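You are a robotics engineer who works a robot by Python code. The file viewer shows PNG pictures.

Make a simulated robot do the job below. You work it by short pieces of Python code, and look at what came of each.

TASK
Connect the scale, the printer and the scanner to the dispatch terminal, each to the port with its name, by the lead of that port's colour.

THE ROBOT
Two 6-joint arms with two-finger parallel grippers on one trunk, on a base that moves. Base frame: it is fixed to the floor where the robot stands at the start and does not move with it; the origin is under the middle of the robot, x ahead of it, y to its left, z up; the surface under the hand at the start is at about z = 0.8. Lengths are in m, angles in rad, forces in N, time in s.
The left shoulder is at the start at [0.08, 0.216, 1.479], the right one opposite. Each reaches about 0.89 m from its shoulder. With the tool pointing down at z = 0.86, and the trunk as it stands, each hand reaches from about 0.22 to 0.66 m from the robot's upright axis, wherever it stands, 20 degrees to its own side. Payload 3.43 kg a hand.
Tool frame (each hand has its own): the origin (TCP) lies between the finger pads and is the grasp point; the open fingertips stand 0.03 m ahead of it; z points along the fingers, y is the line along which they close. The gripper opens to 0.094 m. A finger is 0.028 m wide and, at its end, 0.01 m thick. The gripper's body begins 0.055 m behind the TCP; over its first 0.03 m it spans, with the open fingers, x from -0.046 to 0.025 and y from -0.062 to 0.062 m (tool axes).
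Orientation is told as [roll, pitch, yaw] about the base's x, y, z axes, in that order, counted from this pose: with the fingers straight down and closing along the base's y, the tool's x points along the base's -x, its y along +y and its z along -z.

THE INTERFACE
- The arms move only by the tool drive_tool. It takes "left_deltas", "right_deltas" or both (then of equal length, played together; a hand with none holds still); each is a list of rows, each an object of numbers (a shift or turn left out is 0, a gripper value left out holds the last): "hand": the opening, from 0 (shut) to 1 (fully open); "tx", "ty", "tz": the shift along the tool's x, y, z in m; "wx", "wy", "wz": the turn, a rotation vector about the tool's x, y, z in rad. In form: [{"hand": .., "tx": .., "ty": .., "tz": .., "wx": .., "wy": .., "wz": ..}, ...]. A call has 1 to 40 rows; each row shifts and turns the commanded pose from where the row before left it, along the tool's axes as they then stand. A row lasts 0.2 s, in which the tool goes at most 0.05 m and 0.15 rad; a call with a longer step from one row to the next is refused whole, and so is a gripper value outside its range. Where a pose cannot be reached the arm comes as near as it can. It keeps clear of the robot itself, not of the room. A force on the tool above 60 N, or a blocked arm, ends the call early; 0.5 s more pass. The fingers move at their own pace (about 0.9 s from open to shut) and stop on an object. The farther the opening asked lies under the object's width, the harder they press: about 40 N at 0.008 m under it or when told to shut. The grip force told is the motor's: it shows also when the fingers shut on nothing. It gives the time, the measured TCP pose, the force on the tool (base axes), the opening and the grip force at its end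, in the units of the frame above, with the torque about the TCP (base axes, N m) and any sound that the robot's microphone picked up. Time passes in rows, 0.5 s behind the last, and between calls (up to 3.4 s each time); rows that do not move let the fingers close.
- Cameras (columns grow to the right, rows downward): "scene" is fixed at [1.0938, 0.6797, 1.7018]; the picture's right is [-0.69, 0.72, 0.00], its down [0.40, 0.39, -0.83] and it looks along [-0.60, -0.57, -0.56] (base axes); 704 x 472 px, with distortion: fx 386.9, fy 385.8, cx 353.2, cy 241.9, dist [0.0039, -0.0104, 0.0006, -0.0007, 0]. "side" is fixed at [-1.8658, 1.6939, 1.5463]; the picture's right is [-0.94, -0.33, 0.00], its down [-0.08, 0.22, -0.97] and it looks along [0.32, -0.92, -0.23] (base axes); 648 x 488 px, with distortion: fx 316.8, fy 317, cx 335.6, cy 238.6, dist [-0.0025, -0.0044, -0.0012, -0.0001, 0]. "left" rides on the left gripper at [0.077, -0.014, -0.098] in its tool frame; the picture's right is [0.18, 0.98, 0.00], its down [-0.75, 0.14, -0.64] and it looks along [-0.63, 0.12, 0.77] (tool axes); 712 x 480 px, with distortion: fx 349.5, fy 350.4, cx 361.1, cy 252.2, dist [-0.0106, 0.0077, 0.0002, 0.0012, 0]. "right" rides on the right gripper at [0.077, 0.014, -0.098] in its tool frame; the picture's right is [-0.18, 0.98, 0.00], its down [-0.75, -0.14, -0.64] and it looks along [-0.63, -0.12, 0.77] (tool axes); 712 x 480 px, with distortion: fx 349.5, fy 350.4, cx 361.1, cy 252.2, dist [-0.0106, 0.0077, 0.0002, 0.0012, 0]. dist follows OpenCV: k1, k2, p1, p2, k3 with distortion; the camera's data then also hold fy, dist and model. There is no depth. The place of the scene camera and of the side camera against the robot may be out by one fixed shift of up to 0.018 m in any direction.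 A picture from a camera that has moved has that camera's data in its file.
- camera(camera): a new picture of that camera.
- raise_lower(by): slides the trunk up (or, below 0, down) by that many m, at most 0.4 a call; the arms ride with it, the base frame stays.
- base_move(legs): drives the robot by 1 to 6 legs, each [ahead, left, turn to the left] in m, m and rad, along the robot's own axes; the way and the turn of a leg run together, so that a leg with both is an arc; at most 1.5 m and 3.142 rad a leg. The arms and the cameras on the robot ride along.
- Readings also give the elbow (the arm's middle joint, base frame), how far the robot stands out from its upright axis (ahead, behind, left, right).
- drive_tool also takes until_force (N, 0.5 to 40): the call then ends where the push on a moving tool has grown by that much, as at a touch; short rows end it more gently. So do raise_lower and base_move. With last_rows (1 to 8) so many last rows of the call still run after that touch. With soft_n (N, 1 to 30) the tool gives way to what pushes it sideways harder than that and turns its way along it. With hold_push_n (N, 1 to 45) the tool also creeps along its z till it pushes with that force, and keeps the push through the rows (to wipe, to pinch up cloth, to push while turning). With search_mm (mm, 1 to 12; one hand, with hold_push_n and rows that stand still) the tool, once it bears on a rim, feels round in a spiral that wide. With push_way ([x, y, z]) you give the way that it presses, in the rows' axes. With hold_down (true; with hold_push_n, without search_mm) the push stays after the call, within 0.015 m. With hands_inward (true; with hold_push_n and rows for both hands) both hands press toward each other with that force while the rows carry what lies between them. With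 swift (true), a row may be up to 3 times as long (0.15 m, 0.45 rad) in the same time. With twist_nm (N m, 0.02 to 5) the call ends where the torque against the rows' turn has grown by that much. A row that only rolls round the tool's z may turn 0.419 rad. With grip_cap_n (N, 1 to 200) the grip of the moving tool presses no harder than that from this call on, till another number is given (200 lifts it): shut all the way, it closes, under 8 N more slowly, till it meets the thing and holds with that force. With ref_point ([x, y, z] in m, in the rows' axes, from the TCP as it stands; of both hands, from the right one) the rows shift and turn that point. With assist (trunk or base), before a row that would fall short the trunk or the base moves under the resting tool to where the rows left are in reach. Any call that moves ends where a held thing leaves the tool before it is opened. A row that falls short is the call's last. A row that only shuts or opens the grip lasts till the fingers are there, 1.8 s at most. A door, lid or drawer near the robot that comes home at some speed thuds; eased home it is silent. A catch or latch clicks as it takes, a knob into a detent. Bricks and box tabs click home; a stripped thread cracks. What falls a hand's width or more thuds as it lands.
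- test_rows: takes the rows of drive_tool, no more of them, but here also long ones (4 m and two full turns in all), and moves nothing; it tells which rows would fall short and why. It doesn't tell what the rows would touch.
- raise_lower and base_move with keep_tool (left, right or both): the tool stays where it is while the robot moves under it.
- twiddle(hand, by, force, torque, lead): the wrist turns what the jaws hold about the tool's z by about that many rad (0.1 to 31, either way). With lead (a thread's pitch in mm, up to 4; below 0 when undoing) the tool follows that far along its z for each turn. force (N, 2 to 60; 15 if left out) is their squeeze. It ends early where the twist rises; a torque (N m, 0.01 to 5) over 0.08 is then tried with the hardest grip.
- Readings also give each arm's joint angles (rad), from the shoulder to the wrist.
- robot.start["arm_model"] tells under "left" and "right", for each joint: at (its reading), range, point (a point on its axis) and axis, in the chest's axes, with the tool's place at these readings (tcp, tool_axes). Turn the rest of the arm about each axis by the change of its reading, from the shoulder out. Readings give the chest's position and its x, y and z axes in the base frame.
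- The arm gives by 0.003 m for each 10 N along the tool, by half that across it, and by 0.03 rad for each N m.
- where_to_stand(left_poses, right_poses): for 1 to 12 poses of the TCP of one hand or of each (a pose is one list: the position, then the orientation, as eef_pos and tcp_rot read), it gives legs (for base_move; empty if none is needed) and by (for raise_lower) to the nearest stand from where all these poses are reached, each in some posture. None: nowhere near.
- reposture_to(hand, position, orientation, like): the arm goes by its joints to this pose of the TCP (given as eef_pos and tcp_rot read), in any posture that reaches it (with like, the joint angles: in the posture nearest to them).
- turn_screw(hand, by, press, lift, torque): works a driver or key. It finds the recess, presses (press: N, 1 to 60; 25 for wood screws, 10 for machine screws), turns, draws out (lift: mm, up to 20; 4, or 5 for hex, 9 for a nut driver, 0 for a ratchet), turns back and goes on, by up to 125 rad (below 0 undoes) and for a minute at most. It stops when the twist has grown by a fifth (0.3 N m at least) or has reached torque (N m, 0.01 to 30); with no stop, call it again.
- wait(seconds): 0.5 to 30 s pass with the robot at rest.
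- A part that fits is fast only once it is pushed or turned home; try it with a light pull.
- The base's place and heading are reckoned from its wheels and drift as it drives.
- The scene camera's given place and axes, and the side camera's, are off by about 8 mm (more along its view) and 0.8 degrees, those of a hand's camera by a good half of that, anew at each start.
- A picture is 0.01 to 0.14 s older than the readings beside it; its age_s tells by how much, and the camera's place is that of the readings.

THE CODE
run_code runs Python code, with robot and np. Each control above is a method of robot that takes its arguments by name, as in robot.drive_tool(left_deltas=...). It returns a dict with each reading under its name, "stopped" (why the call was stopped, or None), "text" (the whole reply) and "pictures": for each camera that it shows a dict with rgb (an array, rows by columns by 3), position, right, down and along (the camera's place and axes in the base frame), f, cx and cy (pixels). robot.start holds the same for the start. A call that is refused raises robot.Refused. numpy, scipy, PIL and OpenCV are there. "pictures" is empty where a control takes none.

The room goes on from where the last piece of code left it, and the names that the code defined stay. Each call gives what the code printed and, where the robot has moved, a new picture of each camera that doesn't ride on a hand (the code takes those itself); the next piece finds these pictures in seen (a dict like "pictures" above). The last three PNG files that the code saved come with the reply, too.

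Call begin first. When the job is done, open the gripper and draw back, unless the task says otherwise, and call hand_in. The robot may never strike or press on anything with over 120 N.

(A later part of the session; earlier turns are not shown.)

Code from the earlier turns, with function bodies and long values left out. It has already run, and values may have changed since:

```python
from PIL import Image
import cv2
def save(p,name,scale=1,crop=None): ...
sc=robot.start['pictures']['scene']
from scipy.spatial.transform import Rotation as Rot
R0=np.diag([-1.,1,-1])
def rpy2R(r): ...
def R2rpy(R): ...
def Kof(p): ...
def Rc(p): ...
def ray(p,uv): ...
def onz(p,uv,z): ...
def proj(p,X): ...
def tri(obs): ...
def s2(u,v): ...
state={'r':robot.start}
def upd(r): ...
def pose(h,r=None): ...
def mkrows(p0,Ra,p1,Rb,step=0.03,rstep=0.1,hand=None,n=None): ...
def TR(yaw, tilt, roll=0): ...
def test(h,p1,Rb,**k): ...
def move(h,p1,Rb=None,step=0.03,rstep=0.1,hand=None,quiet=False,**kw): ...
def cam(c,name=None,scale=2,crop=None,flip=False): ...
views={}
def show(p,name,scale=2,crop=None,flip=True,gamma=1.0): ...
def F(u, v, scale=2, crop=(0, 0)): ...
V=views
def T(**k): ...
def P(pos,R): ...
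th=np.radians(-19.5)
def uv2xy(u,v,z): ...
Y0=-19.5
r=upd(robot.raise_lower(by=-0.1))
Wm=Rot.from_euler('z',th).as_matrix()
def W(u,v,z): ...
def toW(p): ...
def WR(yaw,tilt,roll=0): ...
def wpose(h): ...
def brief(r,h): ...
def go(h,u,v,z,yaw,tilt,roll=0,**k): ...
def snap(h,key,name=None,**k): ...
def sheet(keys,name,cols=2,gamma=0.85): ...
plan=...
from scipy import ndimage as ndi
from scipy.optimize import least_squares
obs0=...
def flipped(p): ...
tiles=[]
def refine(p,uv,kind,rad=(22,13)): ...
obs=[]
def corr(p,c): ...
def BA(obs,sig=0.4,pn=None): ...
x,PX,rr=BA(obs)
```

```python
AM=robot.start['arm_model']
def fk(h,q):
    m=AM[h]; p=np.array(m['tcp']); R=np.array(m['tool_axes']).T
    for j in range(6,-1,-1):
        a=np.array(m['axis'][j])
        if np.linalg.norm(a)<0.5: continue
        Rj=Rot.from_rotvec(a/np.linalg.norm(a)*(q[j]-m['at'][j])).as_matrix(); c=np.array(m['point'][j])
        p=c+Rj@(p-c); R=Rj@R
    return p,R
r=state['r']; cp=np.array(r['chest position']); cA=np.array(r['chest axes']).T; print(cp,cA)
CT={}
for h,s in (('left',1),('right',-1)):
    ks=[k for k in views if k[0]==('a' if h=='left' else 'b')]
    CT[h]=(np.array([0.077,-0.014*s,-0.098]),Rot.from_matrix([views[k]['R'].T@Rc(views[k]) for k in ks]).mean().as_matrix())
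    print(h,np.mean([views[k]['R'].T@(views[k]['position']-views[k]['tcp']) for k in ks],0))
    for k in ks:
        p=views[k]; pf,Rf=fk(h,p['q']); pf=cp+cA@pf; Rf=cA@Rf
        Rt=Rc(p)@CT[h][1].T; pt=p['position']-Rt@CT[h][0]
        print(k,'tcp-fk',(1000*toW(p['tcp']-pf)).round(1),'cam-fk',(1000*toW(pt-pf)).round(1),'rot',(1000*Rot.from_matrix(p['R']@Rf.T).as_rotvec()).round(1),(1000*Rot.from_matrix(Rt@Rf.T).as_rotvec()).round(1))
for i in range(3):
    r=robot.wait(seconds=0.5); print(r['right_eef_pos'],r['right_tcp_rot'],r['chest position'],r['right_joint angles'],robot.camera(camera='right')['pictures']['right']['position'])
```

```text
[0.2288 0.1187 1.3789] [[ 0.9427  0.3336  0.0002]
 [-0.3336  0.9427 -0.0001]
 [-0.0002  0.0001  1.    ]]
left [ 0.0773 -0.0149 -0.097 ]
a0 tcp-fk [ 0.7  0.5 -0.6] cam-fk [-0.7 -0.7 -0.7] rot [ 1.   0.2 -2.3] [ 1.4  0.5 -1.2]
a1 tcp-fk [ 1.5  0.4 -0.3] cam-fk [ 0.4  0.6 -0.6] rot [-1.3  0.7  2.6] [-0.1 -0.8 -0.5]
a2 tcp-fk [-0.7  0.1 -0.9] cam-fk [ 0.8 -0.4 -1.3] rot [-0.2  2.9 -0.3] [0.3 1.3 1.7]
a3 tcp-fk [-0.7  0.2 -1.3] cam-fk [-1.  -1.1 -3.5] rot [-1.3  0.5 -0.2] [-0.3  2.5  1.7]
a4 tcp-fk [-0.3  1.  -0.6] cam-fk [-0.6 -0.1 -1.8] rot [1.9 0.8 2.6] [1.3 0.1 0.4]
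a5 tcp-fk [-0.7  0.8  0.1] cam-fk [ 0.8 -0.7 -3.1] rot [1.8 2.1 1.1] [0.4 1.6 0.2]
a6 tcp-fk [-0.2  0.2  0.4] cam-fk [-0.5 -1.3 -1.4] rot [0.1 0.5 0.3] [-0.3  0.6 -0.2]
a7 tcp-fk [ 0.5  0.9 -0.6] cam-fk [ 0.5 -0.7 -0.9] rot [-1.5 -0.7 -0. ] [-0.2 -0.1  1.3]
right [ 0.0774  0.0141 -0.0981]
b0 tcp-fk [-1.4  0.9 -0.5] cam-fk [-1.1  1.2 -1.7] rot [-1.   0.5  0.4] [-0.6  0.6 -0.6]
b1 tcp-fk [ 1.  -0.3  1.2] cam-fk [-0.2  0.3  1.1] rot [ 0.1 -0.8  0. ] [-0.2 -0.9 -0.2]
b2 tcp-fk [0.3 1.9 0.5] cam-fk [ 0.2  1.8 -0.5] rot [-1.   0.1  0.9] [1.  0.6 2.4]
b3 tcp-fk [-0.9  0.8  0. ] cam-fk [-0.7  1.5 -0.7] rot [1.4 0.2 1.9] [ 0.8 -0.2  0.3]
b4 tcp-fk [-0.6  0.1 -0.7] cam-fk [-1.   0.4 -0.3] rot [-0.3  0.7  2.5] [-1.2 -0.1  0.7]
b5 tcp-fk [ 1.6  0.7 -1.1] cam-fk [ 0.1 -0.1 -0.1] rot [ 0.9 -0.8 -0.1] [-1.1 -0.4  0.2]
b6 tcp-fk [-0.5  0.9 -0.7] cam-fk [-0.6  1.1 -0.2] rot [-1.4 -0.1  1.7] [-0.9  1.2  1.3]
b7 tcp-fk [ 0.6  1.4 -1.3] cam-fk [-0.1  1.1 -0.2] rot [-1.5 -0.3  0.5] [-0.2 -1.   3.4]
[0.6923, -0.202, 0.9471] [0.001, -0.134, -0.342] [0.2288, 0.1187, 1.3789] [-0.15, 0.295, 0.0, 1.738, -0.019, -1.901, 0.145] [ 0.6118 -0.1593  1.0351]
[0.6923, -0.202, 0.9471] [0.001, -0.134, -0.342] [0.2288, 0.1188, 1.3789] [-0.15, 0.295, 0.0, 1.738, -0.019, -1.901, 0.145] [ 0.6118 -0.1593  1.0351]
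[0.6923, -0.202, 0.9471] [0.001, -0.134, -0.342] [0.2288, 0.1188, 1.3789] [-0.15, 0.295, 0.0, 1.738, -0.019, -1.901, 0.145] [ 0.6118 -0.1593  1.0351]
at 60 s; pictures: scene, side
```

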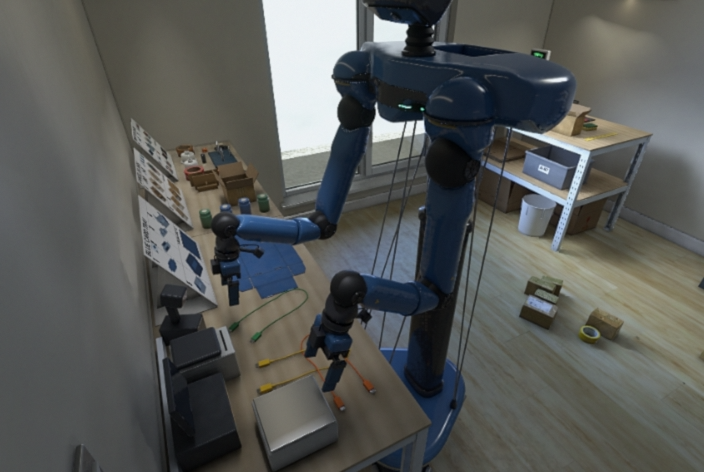

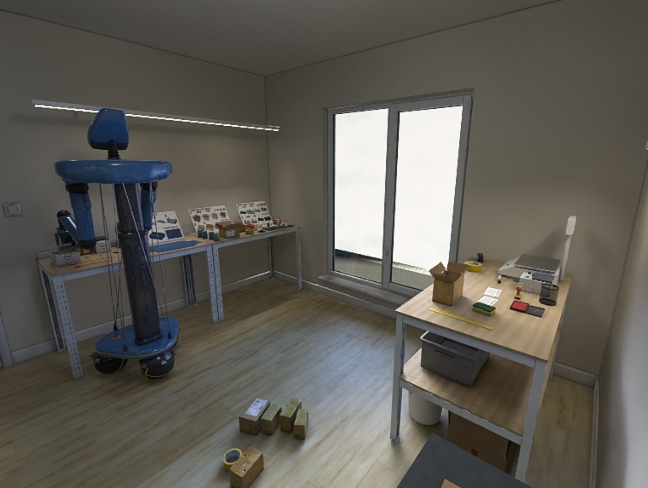

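```python
tiles=[];obs=[]
for k,d in obs0.items():
    for n,uv in d.items():
        q=refine(views[k],uv,n)
        if (k,n) in [('a2','G'),('a7','scn')]: continue
        obs.append((k,n,(711-q[0],479-q[1])))
AB=[k for k in views if k[0] in 'ab']
for k in AB:
    p=views[k]; p['raw']=(np.array(p['position']),Rc(p)); p['chest']=(cp,cA)
def srcposes(p):
    h=p['hand']; pf,Rf=fk(h,p['q']); c,A=p['chest']; pf=c+A@pf; Rf=A@Rf
    Rt=p['raw'][1]@CT[h][1].T; pt=p['raw'][0]-Rt@CT[h][0]
    return [(pt,Rt),(p['tcp'],p['R']),(pf,Rf)]
def setpose(p,w,cal=None):
    S=srcposes(p); w=np.array(w,float)/sum(w); h=p['hand']
    t=sum(wi*s[0] for wi,s in zip(w,S)); R=Rot.from_matrix([s[1] for s in S]).mean(weights=w).as_matrix()
    R=np.array(R); p['T']=(t,R)
    ct,cR=CT[h] if cal is None else cal[h]
    p['position']=t+R@ct; p['right'],p['down'],p['along']=(R@cR).T
for w in [(1,0,0),(0,1,0),(0,0,1),(1,1,0),(1,1,2),(1,1,5)]:
    print('---',w)
    for k in AB: setpose(views[k],w)
    x,PX,rr=BA(obs)
```

```text
--- (1, 0, 0)
rms before 3.6753732685496945
rms after 0.7544587988021402
left [-0.0037  0.0043  0.0099  0.0045 -0.0055  0.0029] [0.0007 0.0008 0.0006 0.0028 0.002  0.0014]
right [-0.0068  0.002   0.0004 -0.0058 -0.0006 -0.003 ] [0.0005 0.0008 0.0005 0.0023 0.0015 0.0011]
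G [0.8065 0.4152 0.8416] [0.0006 0.0005 0.001 ]
O [0.8058 0.3592 0.8407] [0.0005 0.0004 0.0009]
Y [0.8057 0.3035 0.8402] [0.0004 0.0004 0.0009]
pr [0.7619 0.1957 0.8396] [0.0003 0.0004 0.0008]
scn [0.824  0.0525 0.8393] [0.0005 0.0005 0.0009]
--- (0, 1, 0)
rms before 3.3622412827712136
rms after 0.648503942804854
left [-0.0016  0.0039  0.0115  0.0076 -0.0101  0.0012] [0.0006 0.0007 0.0006 0.0023 0.0018 0.0012]
right [-0.0049  0.0003  0.0009 -0.0104 -0.0006 -0.0069] [0.0005 0.0007 0.0005 0.002  0.0014 0.0012]
G [0.8075 0.4172 0.8399] [0.0006 0.0005 0.001 ]
O [0.8066 0.3613 0.8397] [0.0004 0.0004 0.0009]
Y [0.8059 0.3053 0.8398] [0.0004 0.0004 0.0008]
pr [0.7622 0.1971 0.839 ] [0.0003 0.0003 0.0007]
scn [0.8243 0.0546 0.8394] [0.0004 0.0005 0.0008]
--- (0, 0, 1)
rms before 3.384938517758175
rms after 0.5023596941568291
left [-0.0052  0.0047  0.0109  0.0098 -0.0054  0.0036] [0.0005 0.0007 0.0005 0.0023 0.0015 0.0012]
right [-0.0065  0.0031  0.0011 -0.002   0.0003 -0.0078] [0.0005 0.0007 0.0004 0.0018 0.0014 0.0011]
G [0.8072 0.4144 0.8405] [0.0006 0.0004 0.0009]
O [0.8064 0.3583 0.8411] [0.0005 0.0003 0.0008]
Y [0.8058 0.3024 0.8412] [0.0004 0.0003 0.0008]
pr [0.761  0.1946 0.841 ] [0.0002 0.0003 0.0007]
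scn [0.8243 0.0525 0.8402] [0.0004 0.0004 0.0008]
--- (1, 1, 0)
rms before 3.4812694167762444
rms after 0.5377930161171491
left [-0.003   0.0041  0.0105  0.0059 -0.007   0.0025] [0.0006 0.0007 0.0006 0.0024 0.0016 0.0012]
right [-0.006   0.0012  0.0006 -0.0082 -0.0005 -0.0048] [0.0005 0.0007 0.0004 0.0021 0.0013 0.0011]
G [0.807  0.4161 0.8409] [0.0006 0.0004 0.001 ]
O [0.8062 0.3601 0.8404] [0.0005 0.0004 0.0009]
Y [0.8057 0.3042 0.8402] [0.0004 0.0004 0.0008]
pr [0.762  0.1962 0.8395] [0.0003 0.0003 0.0007]
scn [0.8241 0.0535 0.8395] [0.0004 0.0005 0.0008]
--- (1, 1, 2)
rms before 3.3987798562045266
rms after 0.35453104067004965
left [-0.004   0.0044  0.0108  0.0082 -0.0063  0.0029] [0.0005 0.0007 0.0005 0.0022 0.0015 0.0011]
right [-0.0062  0.0021  0.0009 -0.005   0.0001 -0.0063] [0.0005 0.0006 0.0004 0.0017 0.0013 0.001 ]
G [0.8071 0.4153 0.8406] [0.0006 0.0004 0.0008]
O [0.8063 0.3593 0.8406] [0.0004 0.0003 0.0007]
Y [0.8057 0.3033 0.8405] [0.0003 0.0003 0.0007]
pr [0.7615 0.1955 0.8401] [0.0002 0.0003 0.0006]
scn [0.8243 0.053  0.8396] [0.0004 0.0004 0.0007]
--- (1, 1, 5)
rms before 3.384303759915562
rms after 0.38001009434479205
left [-0.0045  0.0045  0.0109  0.0089 -0.0059  0.0031] [0.0005 0.0007 0.0005 0.0022 0.0015 0.0011]
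right [-0.0064  0.0025  0.001  -0.0037  0.0003 -0.0069] [0.0005 0.0006 0.0004 0.0017 0.0013 0.001 ]
G [0.8071 0.4149 0.8405] [0.0006 0.0004 0.0009]
O [0.8063 0.3589 0.8408] [0.0004 0.0003 0.0008]
Y [0.8058 0.3029 0.8408] [0.0003 0.0003 0.0007]
pr [0.7613 0.1951 0.8405] [0.0002 0.0003 0.0006]
scn [0.8244 0.0527 0.8398] [0.0004 0.0004 0.0007]
at 60 s; pictures: none, as the robot has not moved
```

```python
WT=(1,1,2)
for k in AB: setpose(views[k],WT)
x,PX,rr=BA(obs,sig=0.35)
CAL={}
for h,c in (('left',x[:6]),('right',x[6:12])):
    CAL[h]=(CT[h][0]+CT[h][1]@c[:3],CT[h][1]@Rot.from_rotvec(c[3:]).as_matrix())
print(CAL)
for k in AB: setpose(views[k],WT,CAL)
def snap(h,key,name=None,wait=True,**k):
    r=upd(robot.wait(seconds=0.5)) if wait else state['r']
    p=robot.camera(camera=h)['pictures'][h]
    p['tcp'],p['R']=pose(h,r); p['q']=r[h+'_joint angles']; p['open']=r[h+'_opening']
    p['hand']=h; p['raw']=(np.array(p['position']),Rc(p)); p['chest']=(np.array(r['chest position']),np.array(r['chest axes']).T)
    setpose(p,WT,CAL); views[key]=p
    if name: show(p,name,**k)
    return p
def rect(p,o,ex,ey,w,h,res):
    # plane image: o = work-frame centre, ex = right, ey = up ; size w,h in m ; res m/px
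    nx,ny=int(round(w/res)),int(round(h/res))
    gx,gy=np.meshgrid((np.arange(nx)-(nx-1)/2)*res,-(np.arange(ny)-(ny-1)/2)*res)
    X=np.array(o)+gx[...,None]*np.array(ex)+gy[...,None]*np.array(ey)
    Xc=(X.reshape(-1,3)@Wm.T-p['position'])@Rc(p); z=Xc[:,2]; xn=Xc[:,0]/z;yn=Xc[:,1]/z
    k1,k2,p1,p2,_=p['dist']; r2=xn**2+yn**2; d=1+k1*r2+k2*r2**2
    u=p['f']*(xn*d+2*p1*xn*yn+p2*(r2+2*xn**2))+p['cx']; v=p['fy']*(yn*d+p1*(r2+2*yn**2)+2*p2*xn*yn)+p['cy']
    u[z<=0.01]=-10
    return cv2.remap(np.ascontiguousarray(p['rgb']),u.reshape(ny,nx).astype(np.float32),v.reshape(ny,nx).astype(np.float32),cv2.INTER_CUBIC)
def top(p,u,v,z,w,h,res,grid=0.01,gamma=0.8):
    im=rect(p,(u,v,z),(0,-1,0),(1,0,0),w,h,res); im=(255*(im/255.)**gamma).astype(np.uint8); ny,nx=im.shape[:2]; ov=im.copy()
    if grid:
        for vv in np.arange(np.ceil((v-w/2)/grid),(v+w/2)/grid)*grid:
            xx=int(round((v-vv)/res+(nx-1)/2)); cv2.line(ov,(xx,0),(xx,ny),(0,255,255),1); cv2.putText(im,'%d'%round(vv*1000),(xx+2,12),0,0.4,(255,255,255),1); cv2.putText(ov,'%d'%round(vv*1000),(xx+2,12),0,0.4,(255,255,255),1)
        for uu in np.arange(np.ceil((u-h/2)/grid),(u+h/2)/grid)*grid:
            yy=int(round((u-uu)/res+(ny-1)/2)); cv2.line(ov,(0,yy),(nx,yy),(0,255,255),1); cv2.putText(im,'%d'%round(uu*1000),(2,yy-2),0,0.4,(255,255,255),1); cv2.putText(ov,'%d'%round(uu*1000),(2,yy-2),0,0.4,(255,255,255),1)
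        im=cv2.addWeighted(im,0.75,ov,0.25,0)
    return im
def out(a,name): Image.fromarray(a).save(name)
go('right',0.60,-0.05,0.97,0,15)
go('left',0.50,0.44,0.93,0,15); snap('left','c0')
go('left',0.53,0.47,0.88,-10,22); snap('left','c1')
go('left',0.52,0.42,0.90,25,22); snap('left','c2')
go('left',0.60,0.40,0.98,25,15,quiet=True)
go('left',0.785,0.36,0.95,60,5); snap('left','c3')
sheet(['c0','c1','c2','c3'],'s1.png')
```

```text
rms before 3.3987798562045266
rms after 0.35524379344066437
left [-0.004   0.0044  0.0109  0.0084 -0.0064  0.0029] [0.0005 0.0006 0.0005 0.002  0.0013 0.001 ]
right [-0.0063  0.002   0.0009 -0.0051  0.0001 -0.0063] [0.0004 0.0006 0.0004 0.0015 0.0011 0.0009]
G [0.8071 0.4153 0.8406] [0.0005 0.0004 0.0008]
O [0.8063 0.3593 0.8405] [0.0004 0.0003 0.0007]
Y [0.8057 0.3033 0.8405] [0.0003 0.0003 0.0006]
pr [0.7615 0.1955 0.8401] [0.0002 0.0002 0.0006]
scn [0.8243 0.053  0.8396] [0.0004 0.0004 0.0006]
{'left': (array([ 0.0661, -0.016 , -0.0925]), array([[ 0.1782, -0.7594, -0.6258],
       [ 0.984 ,  0.1394,  0.111 ],
       [ 0.003 , -0.6355,  0.7721]])), 'right': (array([ 0.076 ,  0.0075, -0.0986]), array([[-0.1803, -0.7516, -0.6345],
       [ 0.9836, -0.1354, -0.1191],
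       [ 0.0036, -0.6456,  0.7637]]))}
right W [ 0.5994 -0.0504  0.9731] yaw/tilt/roll [ 0.1 15.   0.1] Fw [ 0.4 -0.2  0. ] Tw [0.   0.05 0.  ] open 0.0939 grip 0.1 stopped None
left W [0.5006 0.4397 0.9296] yaw/tilt/roll [ 0.1 15.  -0.1] Fw [-0.2  0.2  0. ] Tw [0.02 0.02 0.02] open 0.0941 grip 0.0 stopped None
left W [0.5286 0.4705 0.8819] yaw/tilt/roll [-9.9 21.8  0.2] Fw [-0.2  0.6  0. ] Tw [-0.02  0.03  0.01] open 0.0941 grip 0.0 stopped None
left W [0.5203 0.4203 0.9004] yaw/tilt/roll [25.2 22.1  0. ] Fw [ 1.1 -0.8 -1. ] Tw [-0.01 -0.01 -0.02] open 0.0941 grip 0.1 stopped None
left W [0.7836 0.3597 0.9505] yaw/tilt/roll [59.7  4.6 -0.5] Fw [ 0.4 -0.7 -0.9] Tw [-0.01  0.03  0.03] open 0.0941 grip 0.1 stopped None
at 71 s; pictures: scene, side, s1.png
```

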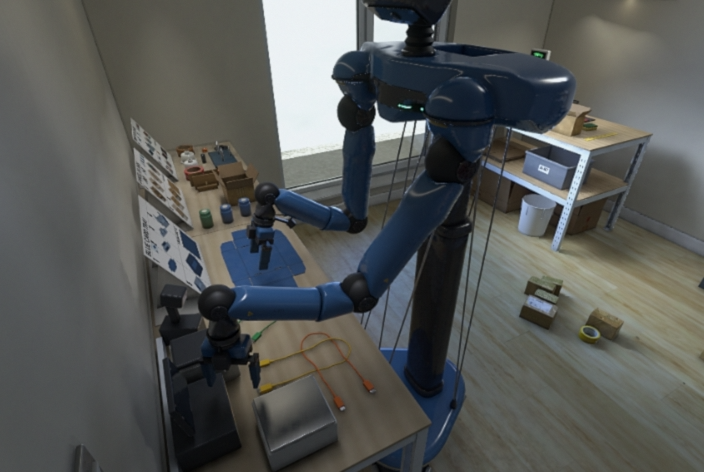

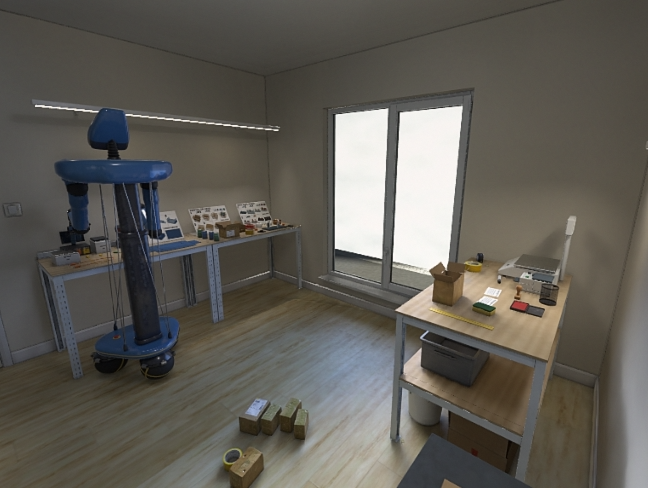

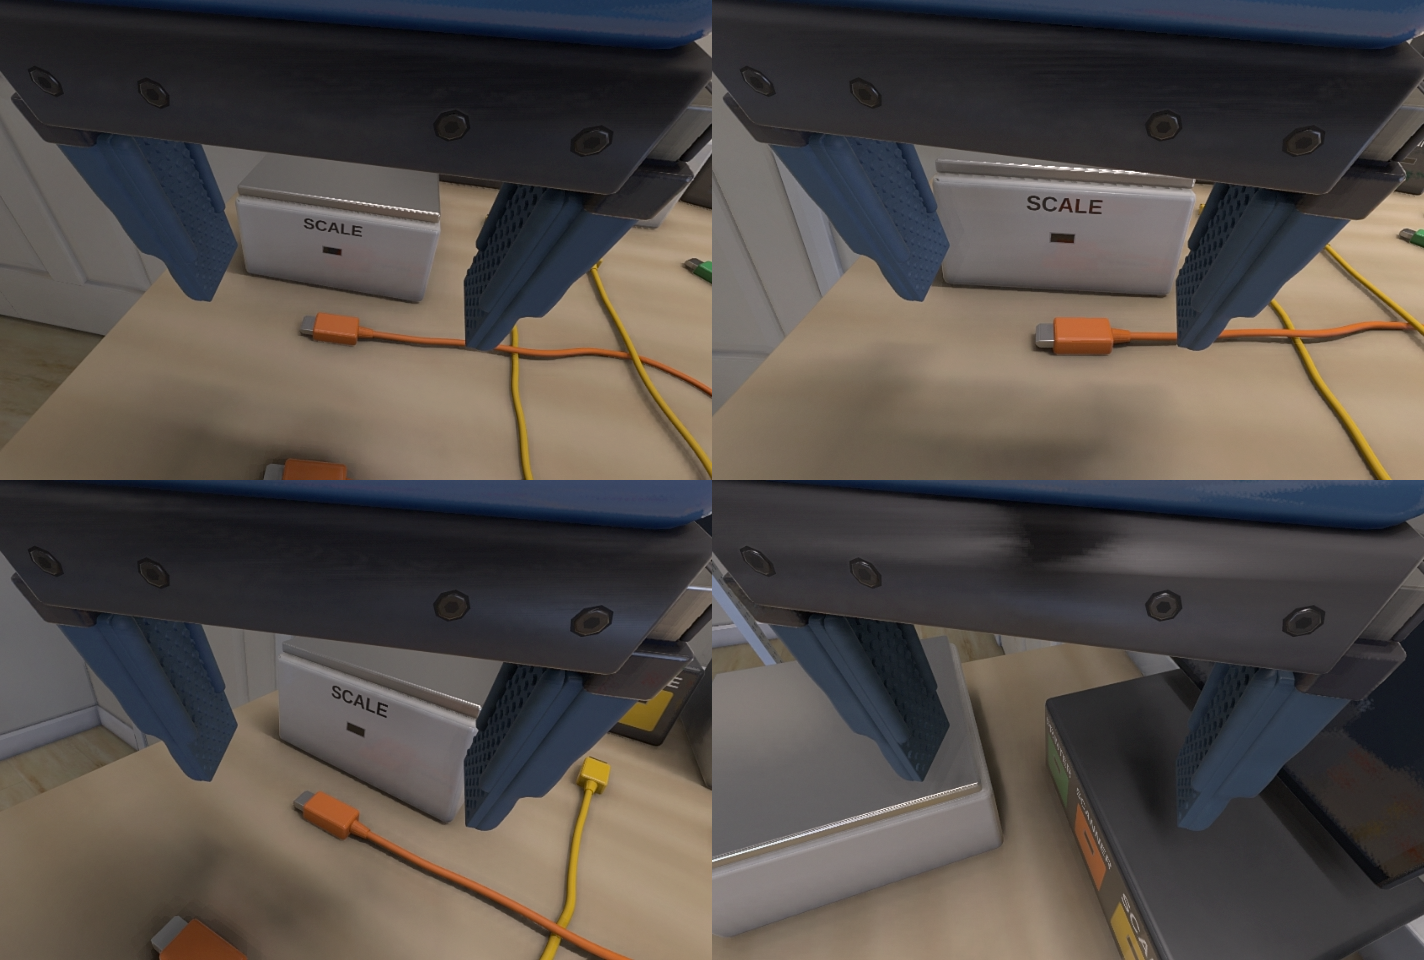

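```python
def G(u,v): return (711-u,479-v)
tiles=[]
o=[(V[k],G(*refine(V[k],uv,'scl'))) for k,uv in dict(c0=(332,250),c1=(350,238),c2=(355,250)).items()]
X,e=tri(o); PX['scl']=X; print('scale port',toW(X),e)
out(np.hstack([top(V['c3'],0.76,0.39,0.80,0.16,0.2,0.0003,0.02),top(V['c3'],0.76,0.39,0.878,0.16,0.2,0.0003,0.02)]),'g1.png')
out(np.vstack([top(V['c1'],0.575,0.465,0.80,0.18,0.08,0.00015,0.01),top(V['c1'],0.565,0.465,0.81,0.18,0.06,0.00015,0.01)]),'g2.png')
out(np.vstack([top(V['b4'],0.78,0.14,0.80,0.28,0.14,0.0002,0.02),np.hstack([top(V['b5'],0.825,0.05,0.80,0.14,0.06,0.0002,0.01),top(V['b2'],0.76,0.195,0.80,0.14,0.06,0.0002,0.01)])]),'g3.png')
```

```text
scale port [0.6019 0.4624 0.8403] [0.0001 0.0002 0.    ]
at 71 s; pictures: g1.png, g2.png, g3.png
```

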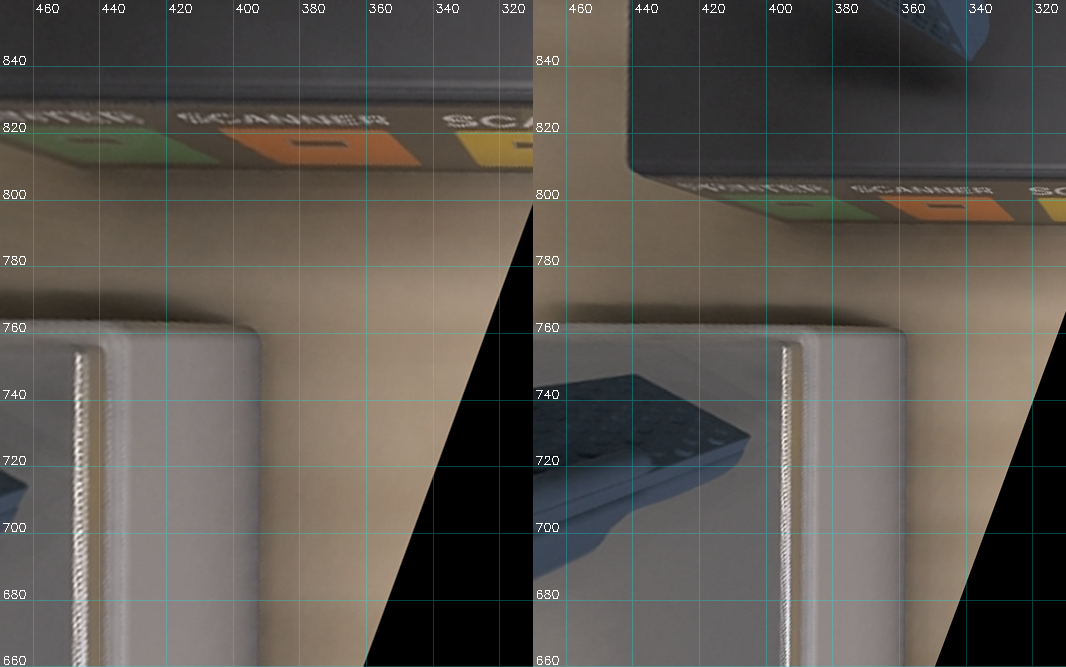

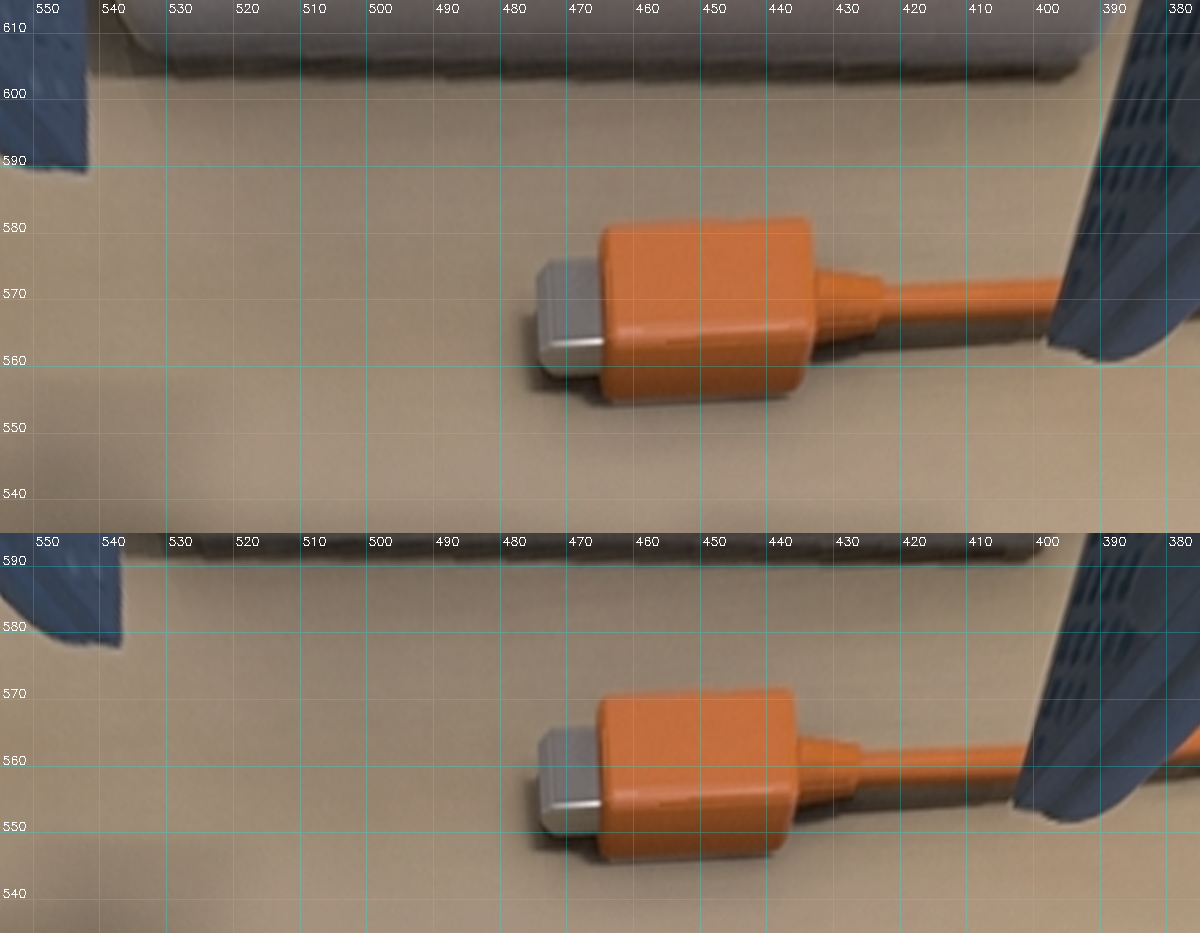

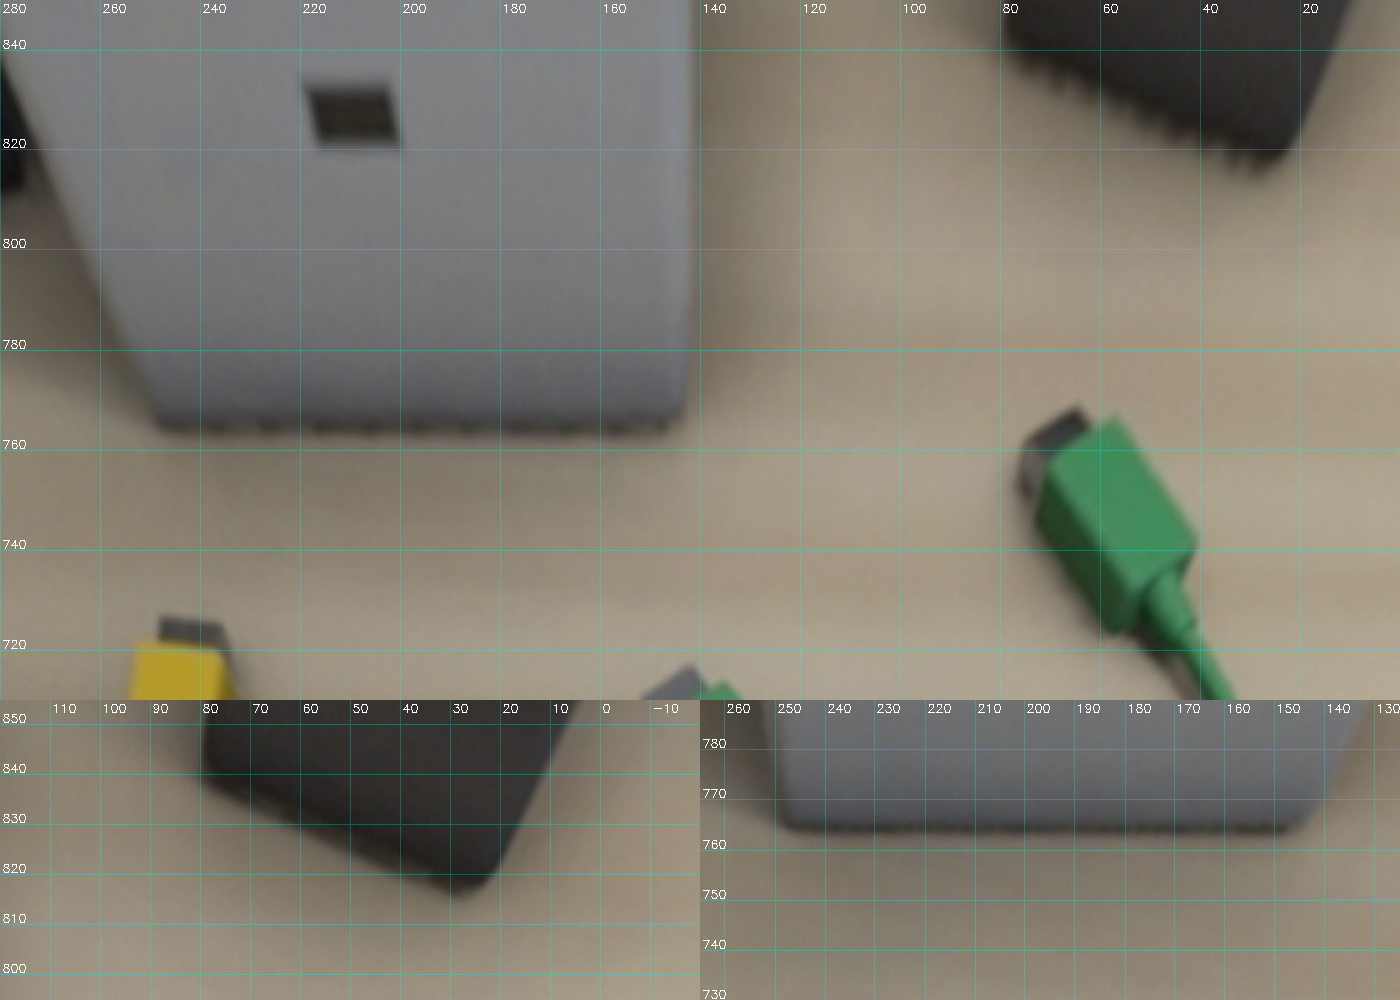

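```python
go('left',0.70,0.38,0.97,20,15,quiet=True)
go('left',0.50,0.33,1.0,0,17); snap('left','d0')
go('left',0.45,0.33,0.93,0,8); snap('left','d1')
go('right',0.48,0.03,0.96,0,12); snap('right','d2')
sheet(['d0','d1','d2'],'s1.png')
sc['dist']=np.array(sc['dist'])
out(top(sc,0.66,0.25,0.802,0.8,0.6,0.0006,0.05),'g1.png')
```

```text
left W [0.5008 0.3314 0.9998] yaw/tilt/roll [ 0.2 17.1  0.1] Fw [-0.2 -0.4  0.6] Tw [-0.02 -0.01  0.02] open 0.0941 grip 0.1 stopped None
left W [0.4497 0.3279 0.9309] yaw/tilt/roll [-0.   8.2 -0.2] Fw [0.1 0.4 0.1] Tw [0.01 0.01 0.01] open 0.0941 grip 0.1 stopped None
right W [0.4818 0.0275 0.9587] yaw/tilt/roll [-0.  12.1  0.1] Fw [ 0.1  0.  -0.3] Tw [ 0.02 -0.02 -0.02] open 0.0939 grip 0.0 stopped None
at 80 s; pictures: scene, side, s1.png, g1.png
```

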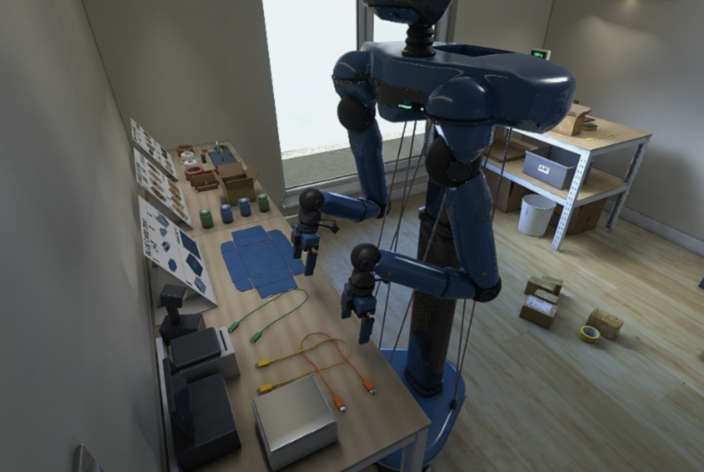

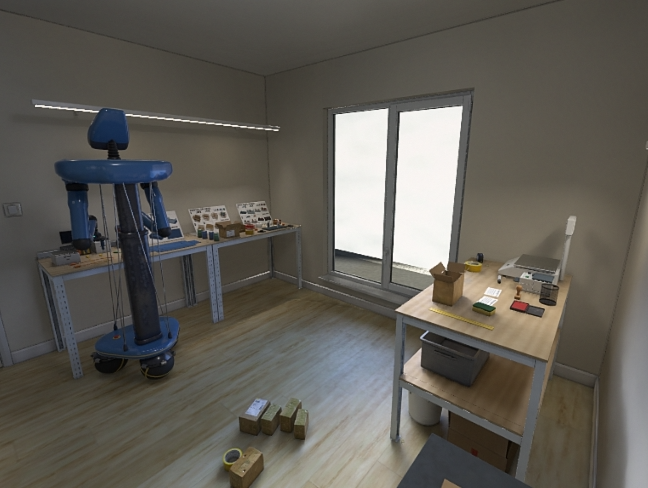

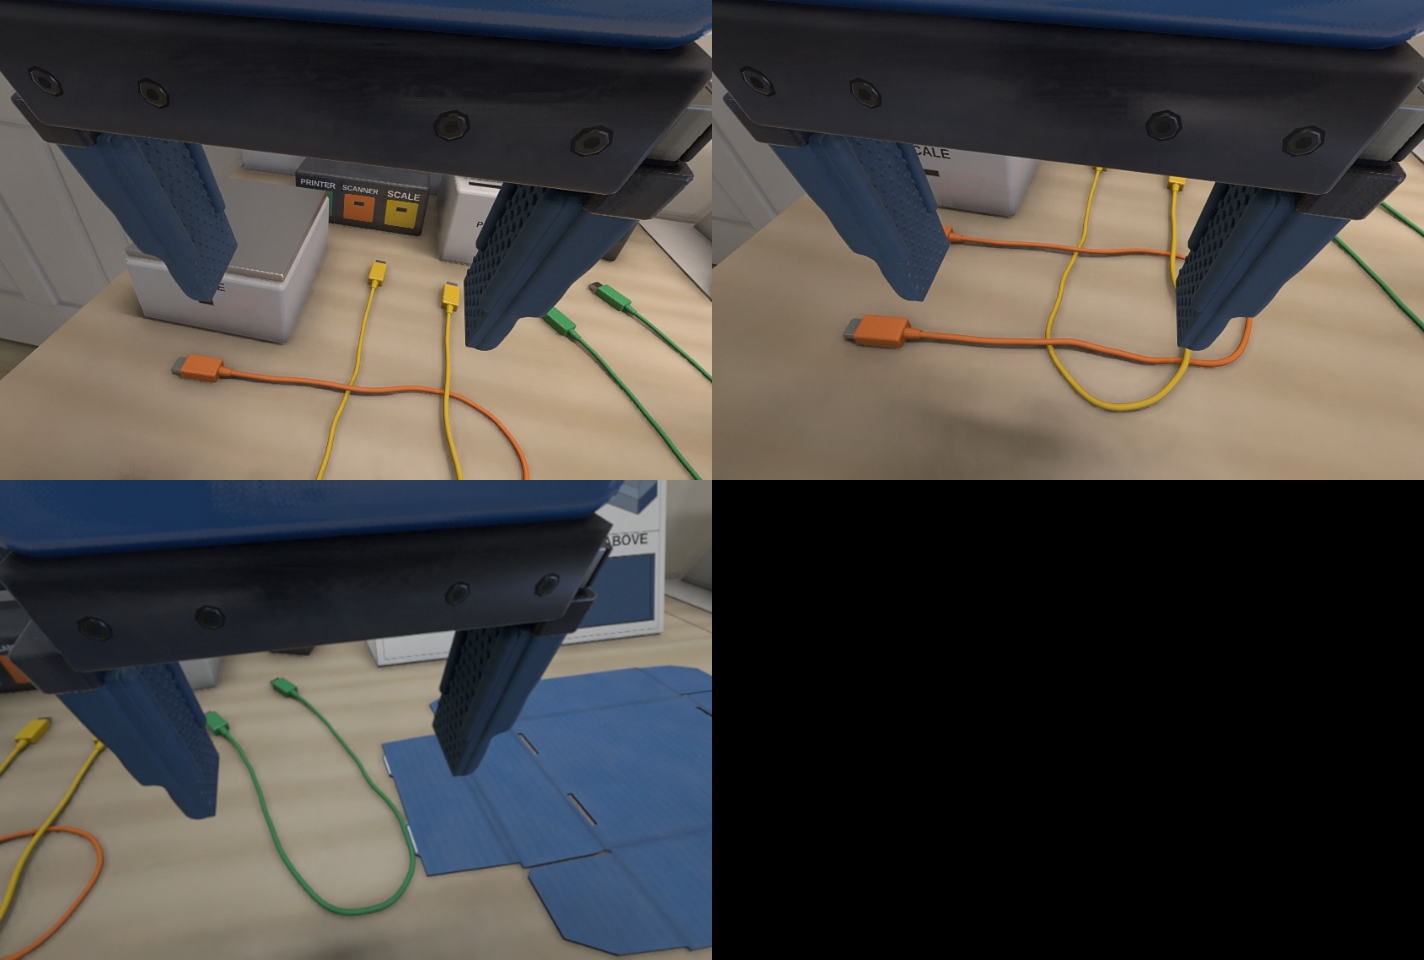

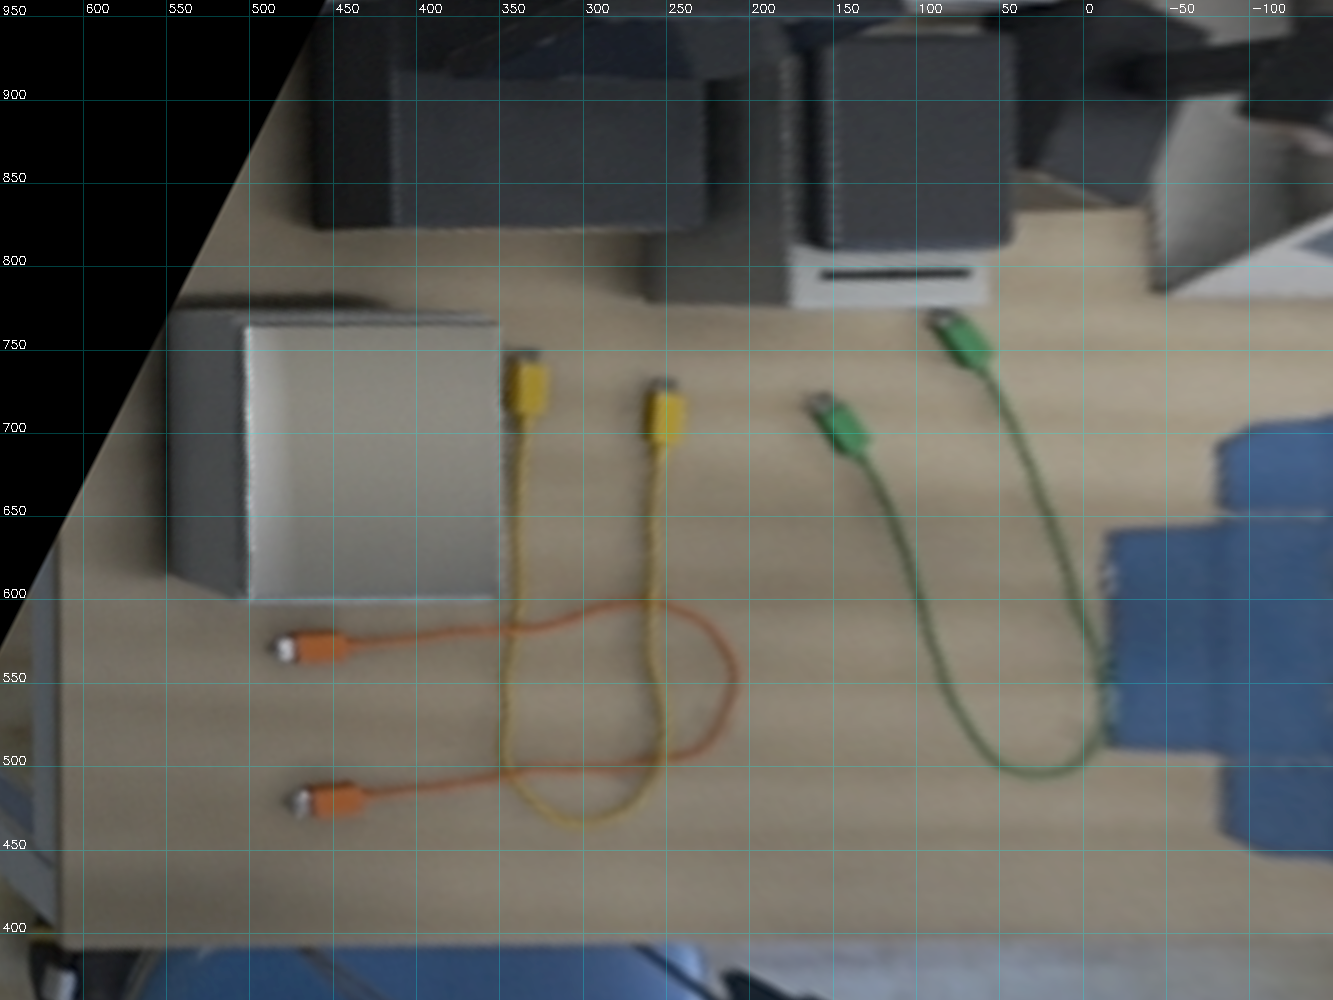

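```python
import time
def face(p,c,yaw,w,h,res,grid=0.005,gamma=0.7):
    a=np.radians(yaw); ex=np.array([np.sin(a),-np.cos(a),0])
    im=rect(p,c,ex,(0,0,1),w,h,res); im=(255*(im/255.)**gamma).astype(np.uint8); ny,nx=im.shape[:2]; ov=im.copy()
    for k in range(-40,41):
        col=(255,0,255) if k==0 else (0,255,255)
        xx=int(round(k*grid/res+(nx-1)/2)); yy=int(round(k*grid/res+(ny-1)/2))
        cv2.line(ov,(xx,0),(xx,ny),col,1); cv2.line(ov,(0,yy),(nx,yy),col,1)
    return cv2.addWeighted(im,0.75,ov,0.25,0)
PW={k:toW(v) for k,v in PX.items()}
YAW=dict(G=-0.5,O=-0.5,Y=-0.5,pr=0,scl=-0.3,scn=-23.5)
out(np.vstack([np.hstack([face(V[k],PW[n],YAW[n],0.03,0.016,0.00007) for k,n in row]) for row in ([('a5','Y'),('c1','scl'),('a1','pr')],[('b5','scn'),('a6','scn'),('b3','pr')])]),'g1.png')
out(np.hstack([face(V['b4'],PW['pr']+[0,0,0.04],0,0.14,0.18,0.0003,0.01),face(V['b6'],PW['scn']+[0,0,0.07],-23.5,0.12,0.18,0.0003,0.01)]),'g2.png')
def drawtool(p,name,pts,scale=3,crop=(150,100,560,400)):
    im=np.ascontiguousarray(flipped(p)[crop[1]:crop[3],crop[0]:crop[2]]); im=cv2.resize(im,None,fx=scale,fy=scale,interpolation=cv2.INTER_CUBIC)
    t,R=p['T']
    for q in pts:
        uv=proj(p,t+R@np.array(q)); x=((711-uv[0])-crop[0]+0.5)*scale-0.5; y=((479-uv[1])-crop[1]+0.5)*scale-0.5
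        cv2.circle(im,(int(round(x)),int(round(y))),3,(255,0,0),-1)
    return im
ft=[(sx*0.014,sy*0.047,z) for sx in (-1,1) for sy in (-1,1) for z in (0.03,0.02,0.0)]
out(np.vstack([drawtool(V['d1'],0,ft,crop=(150,200,560,380)),drawtool(V['b7'],0,ft,crop=(150,200,560,380))]),'g3.png')
```

```text
at 80 s; pictures: g1.png, g2.png, g3.png
```

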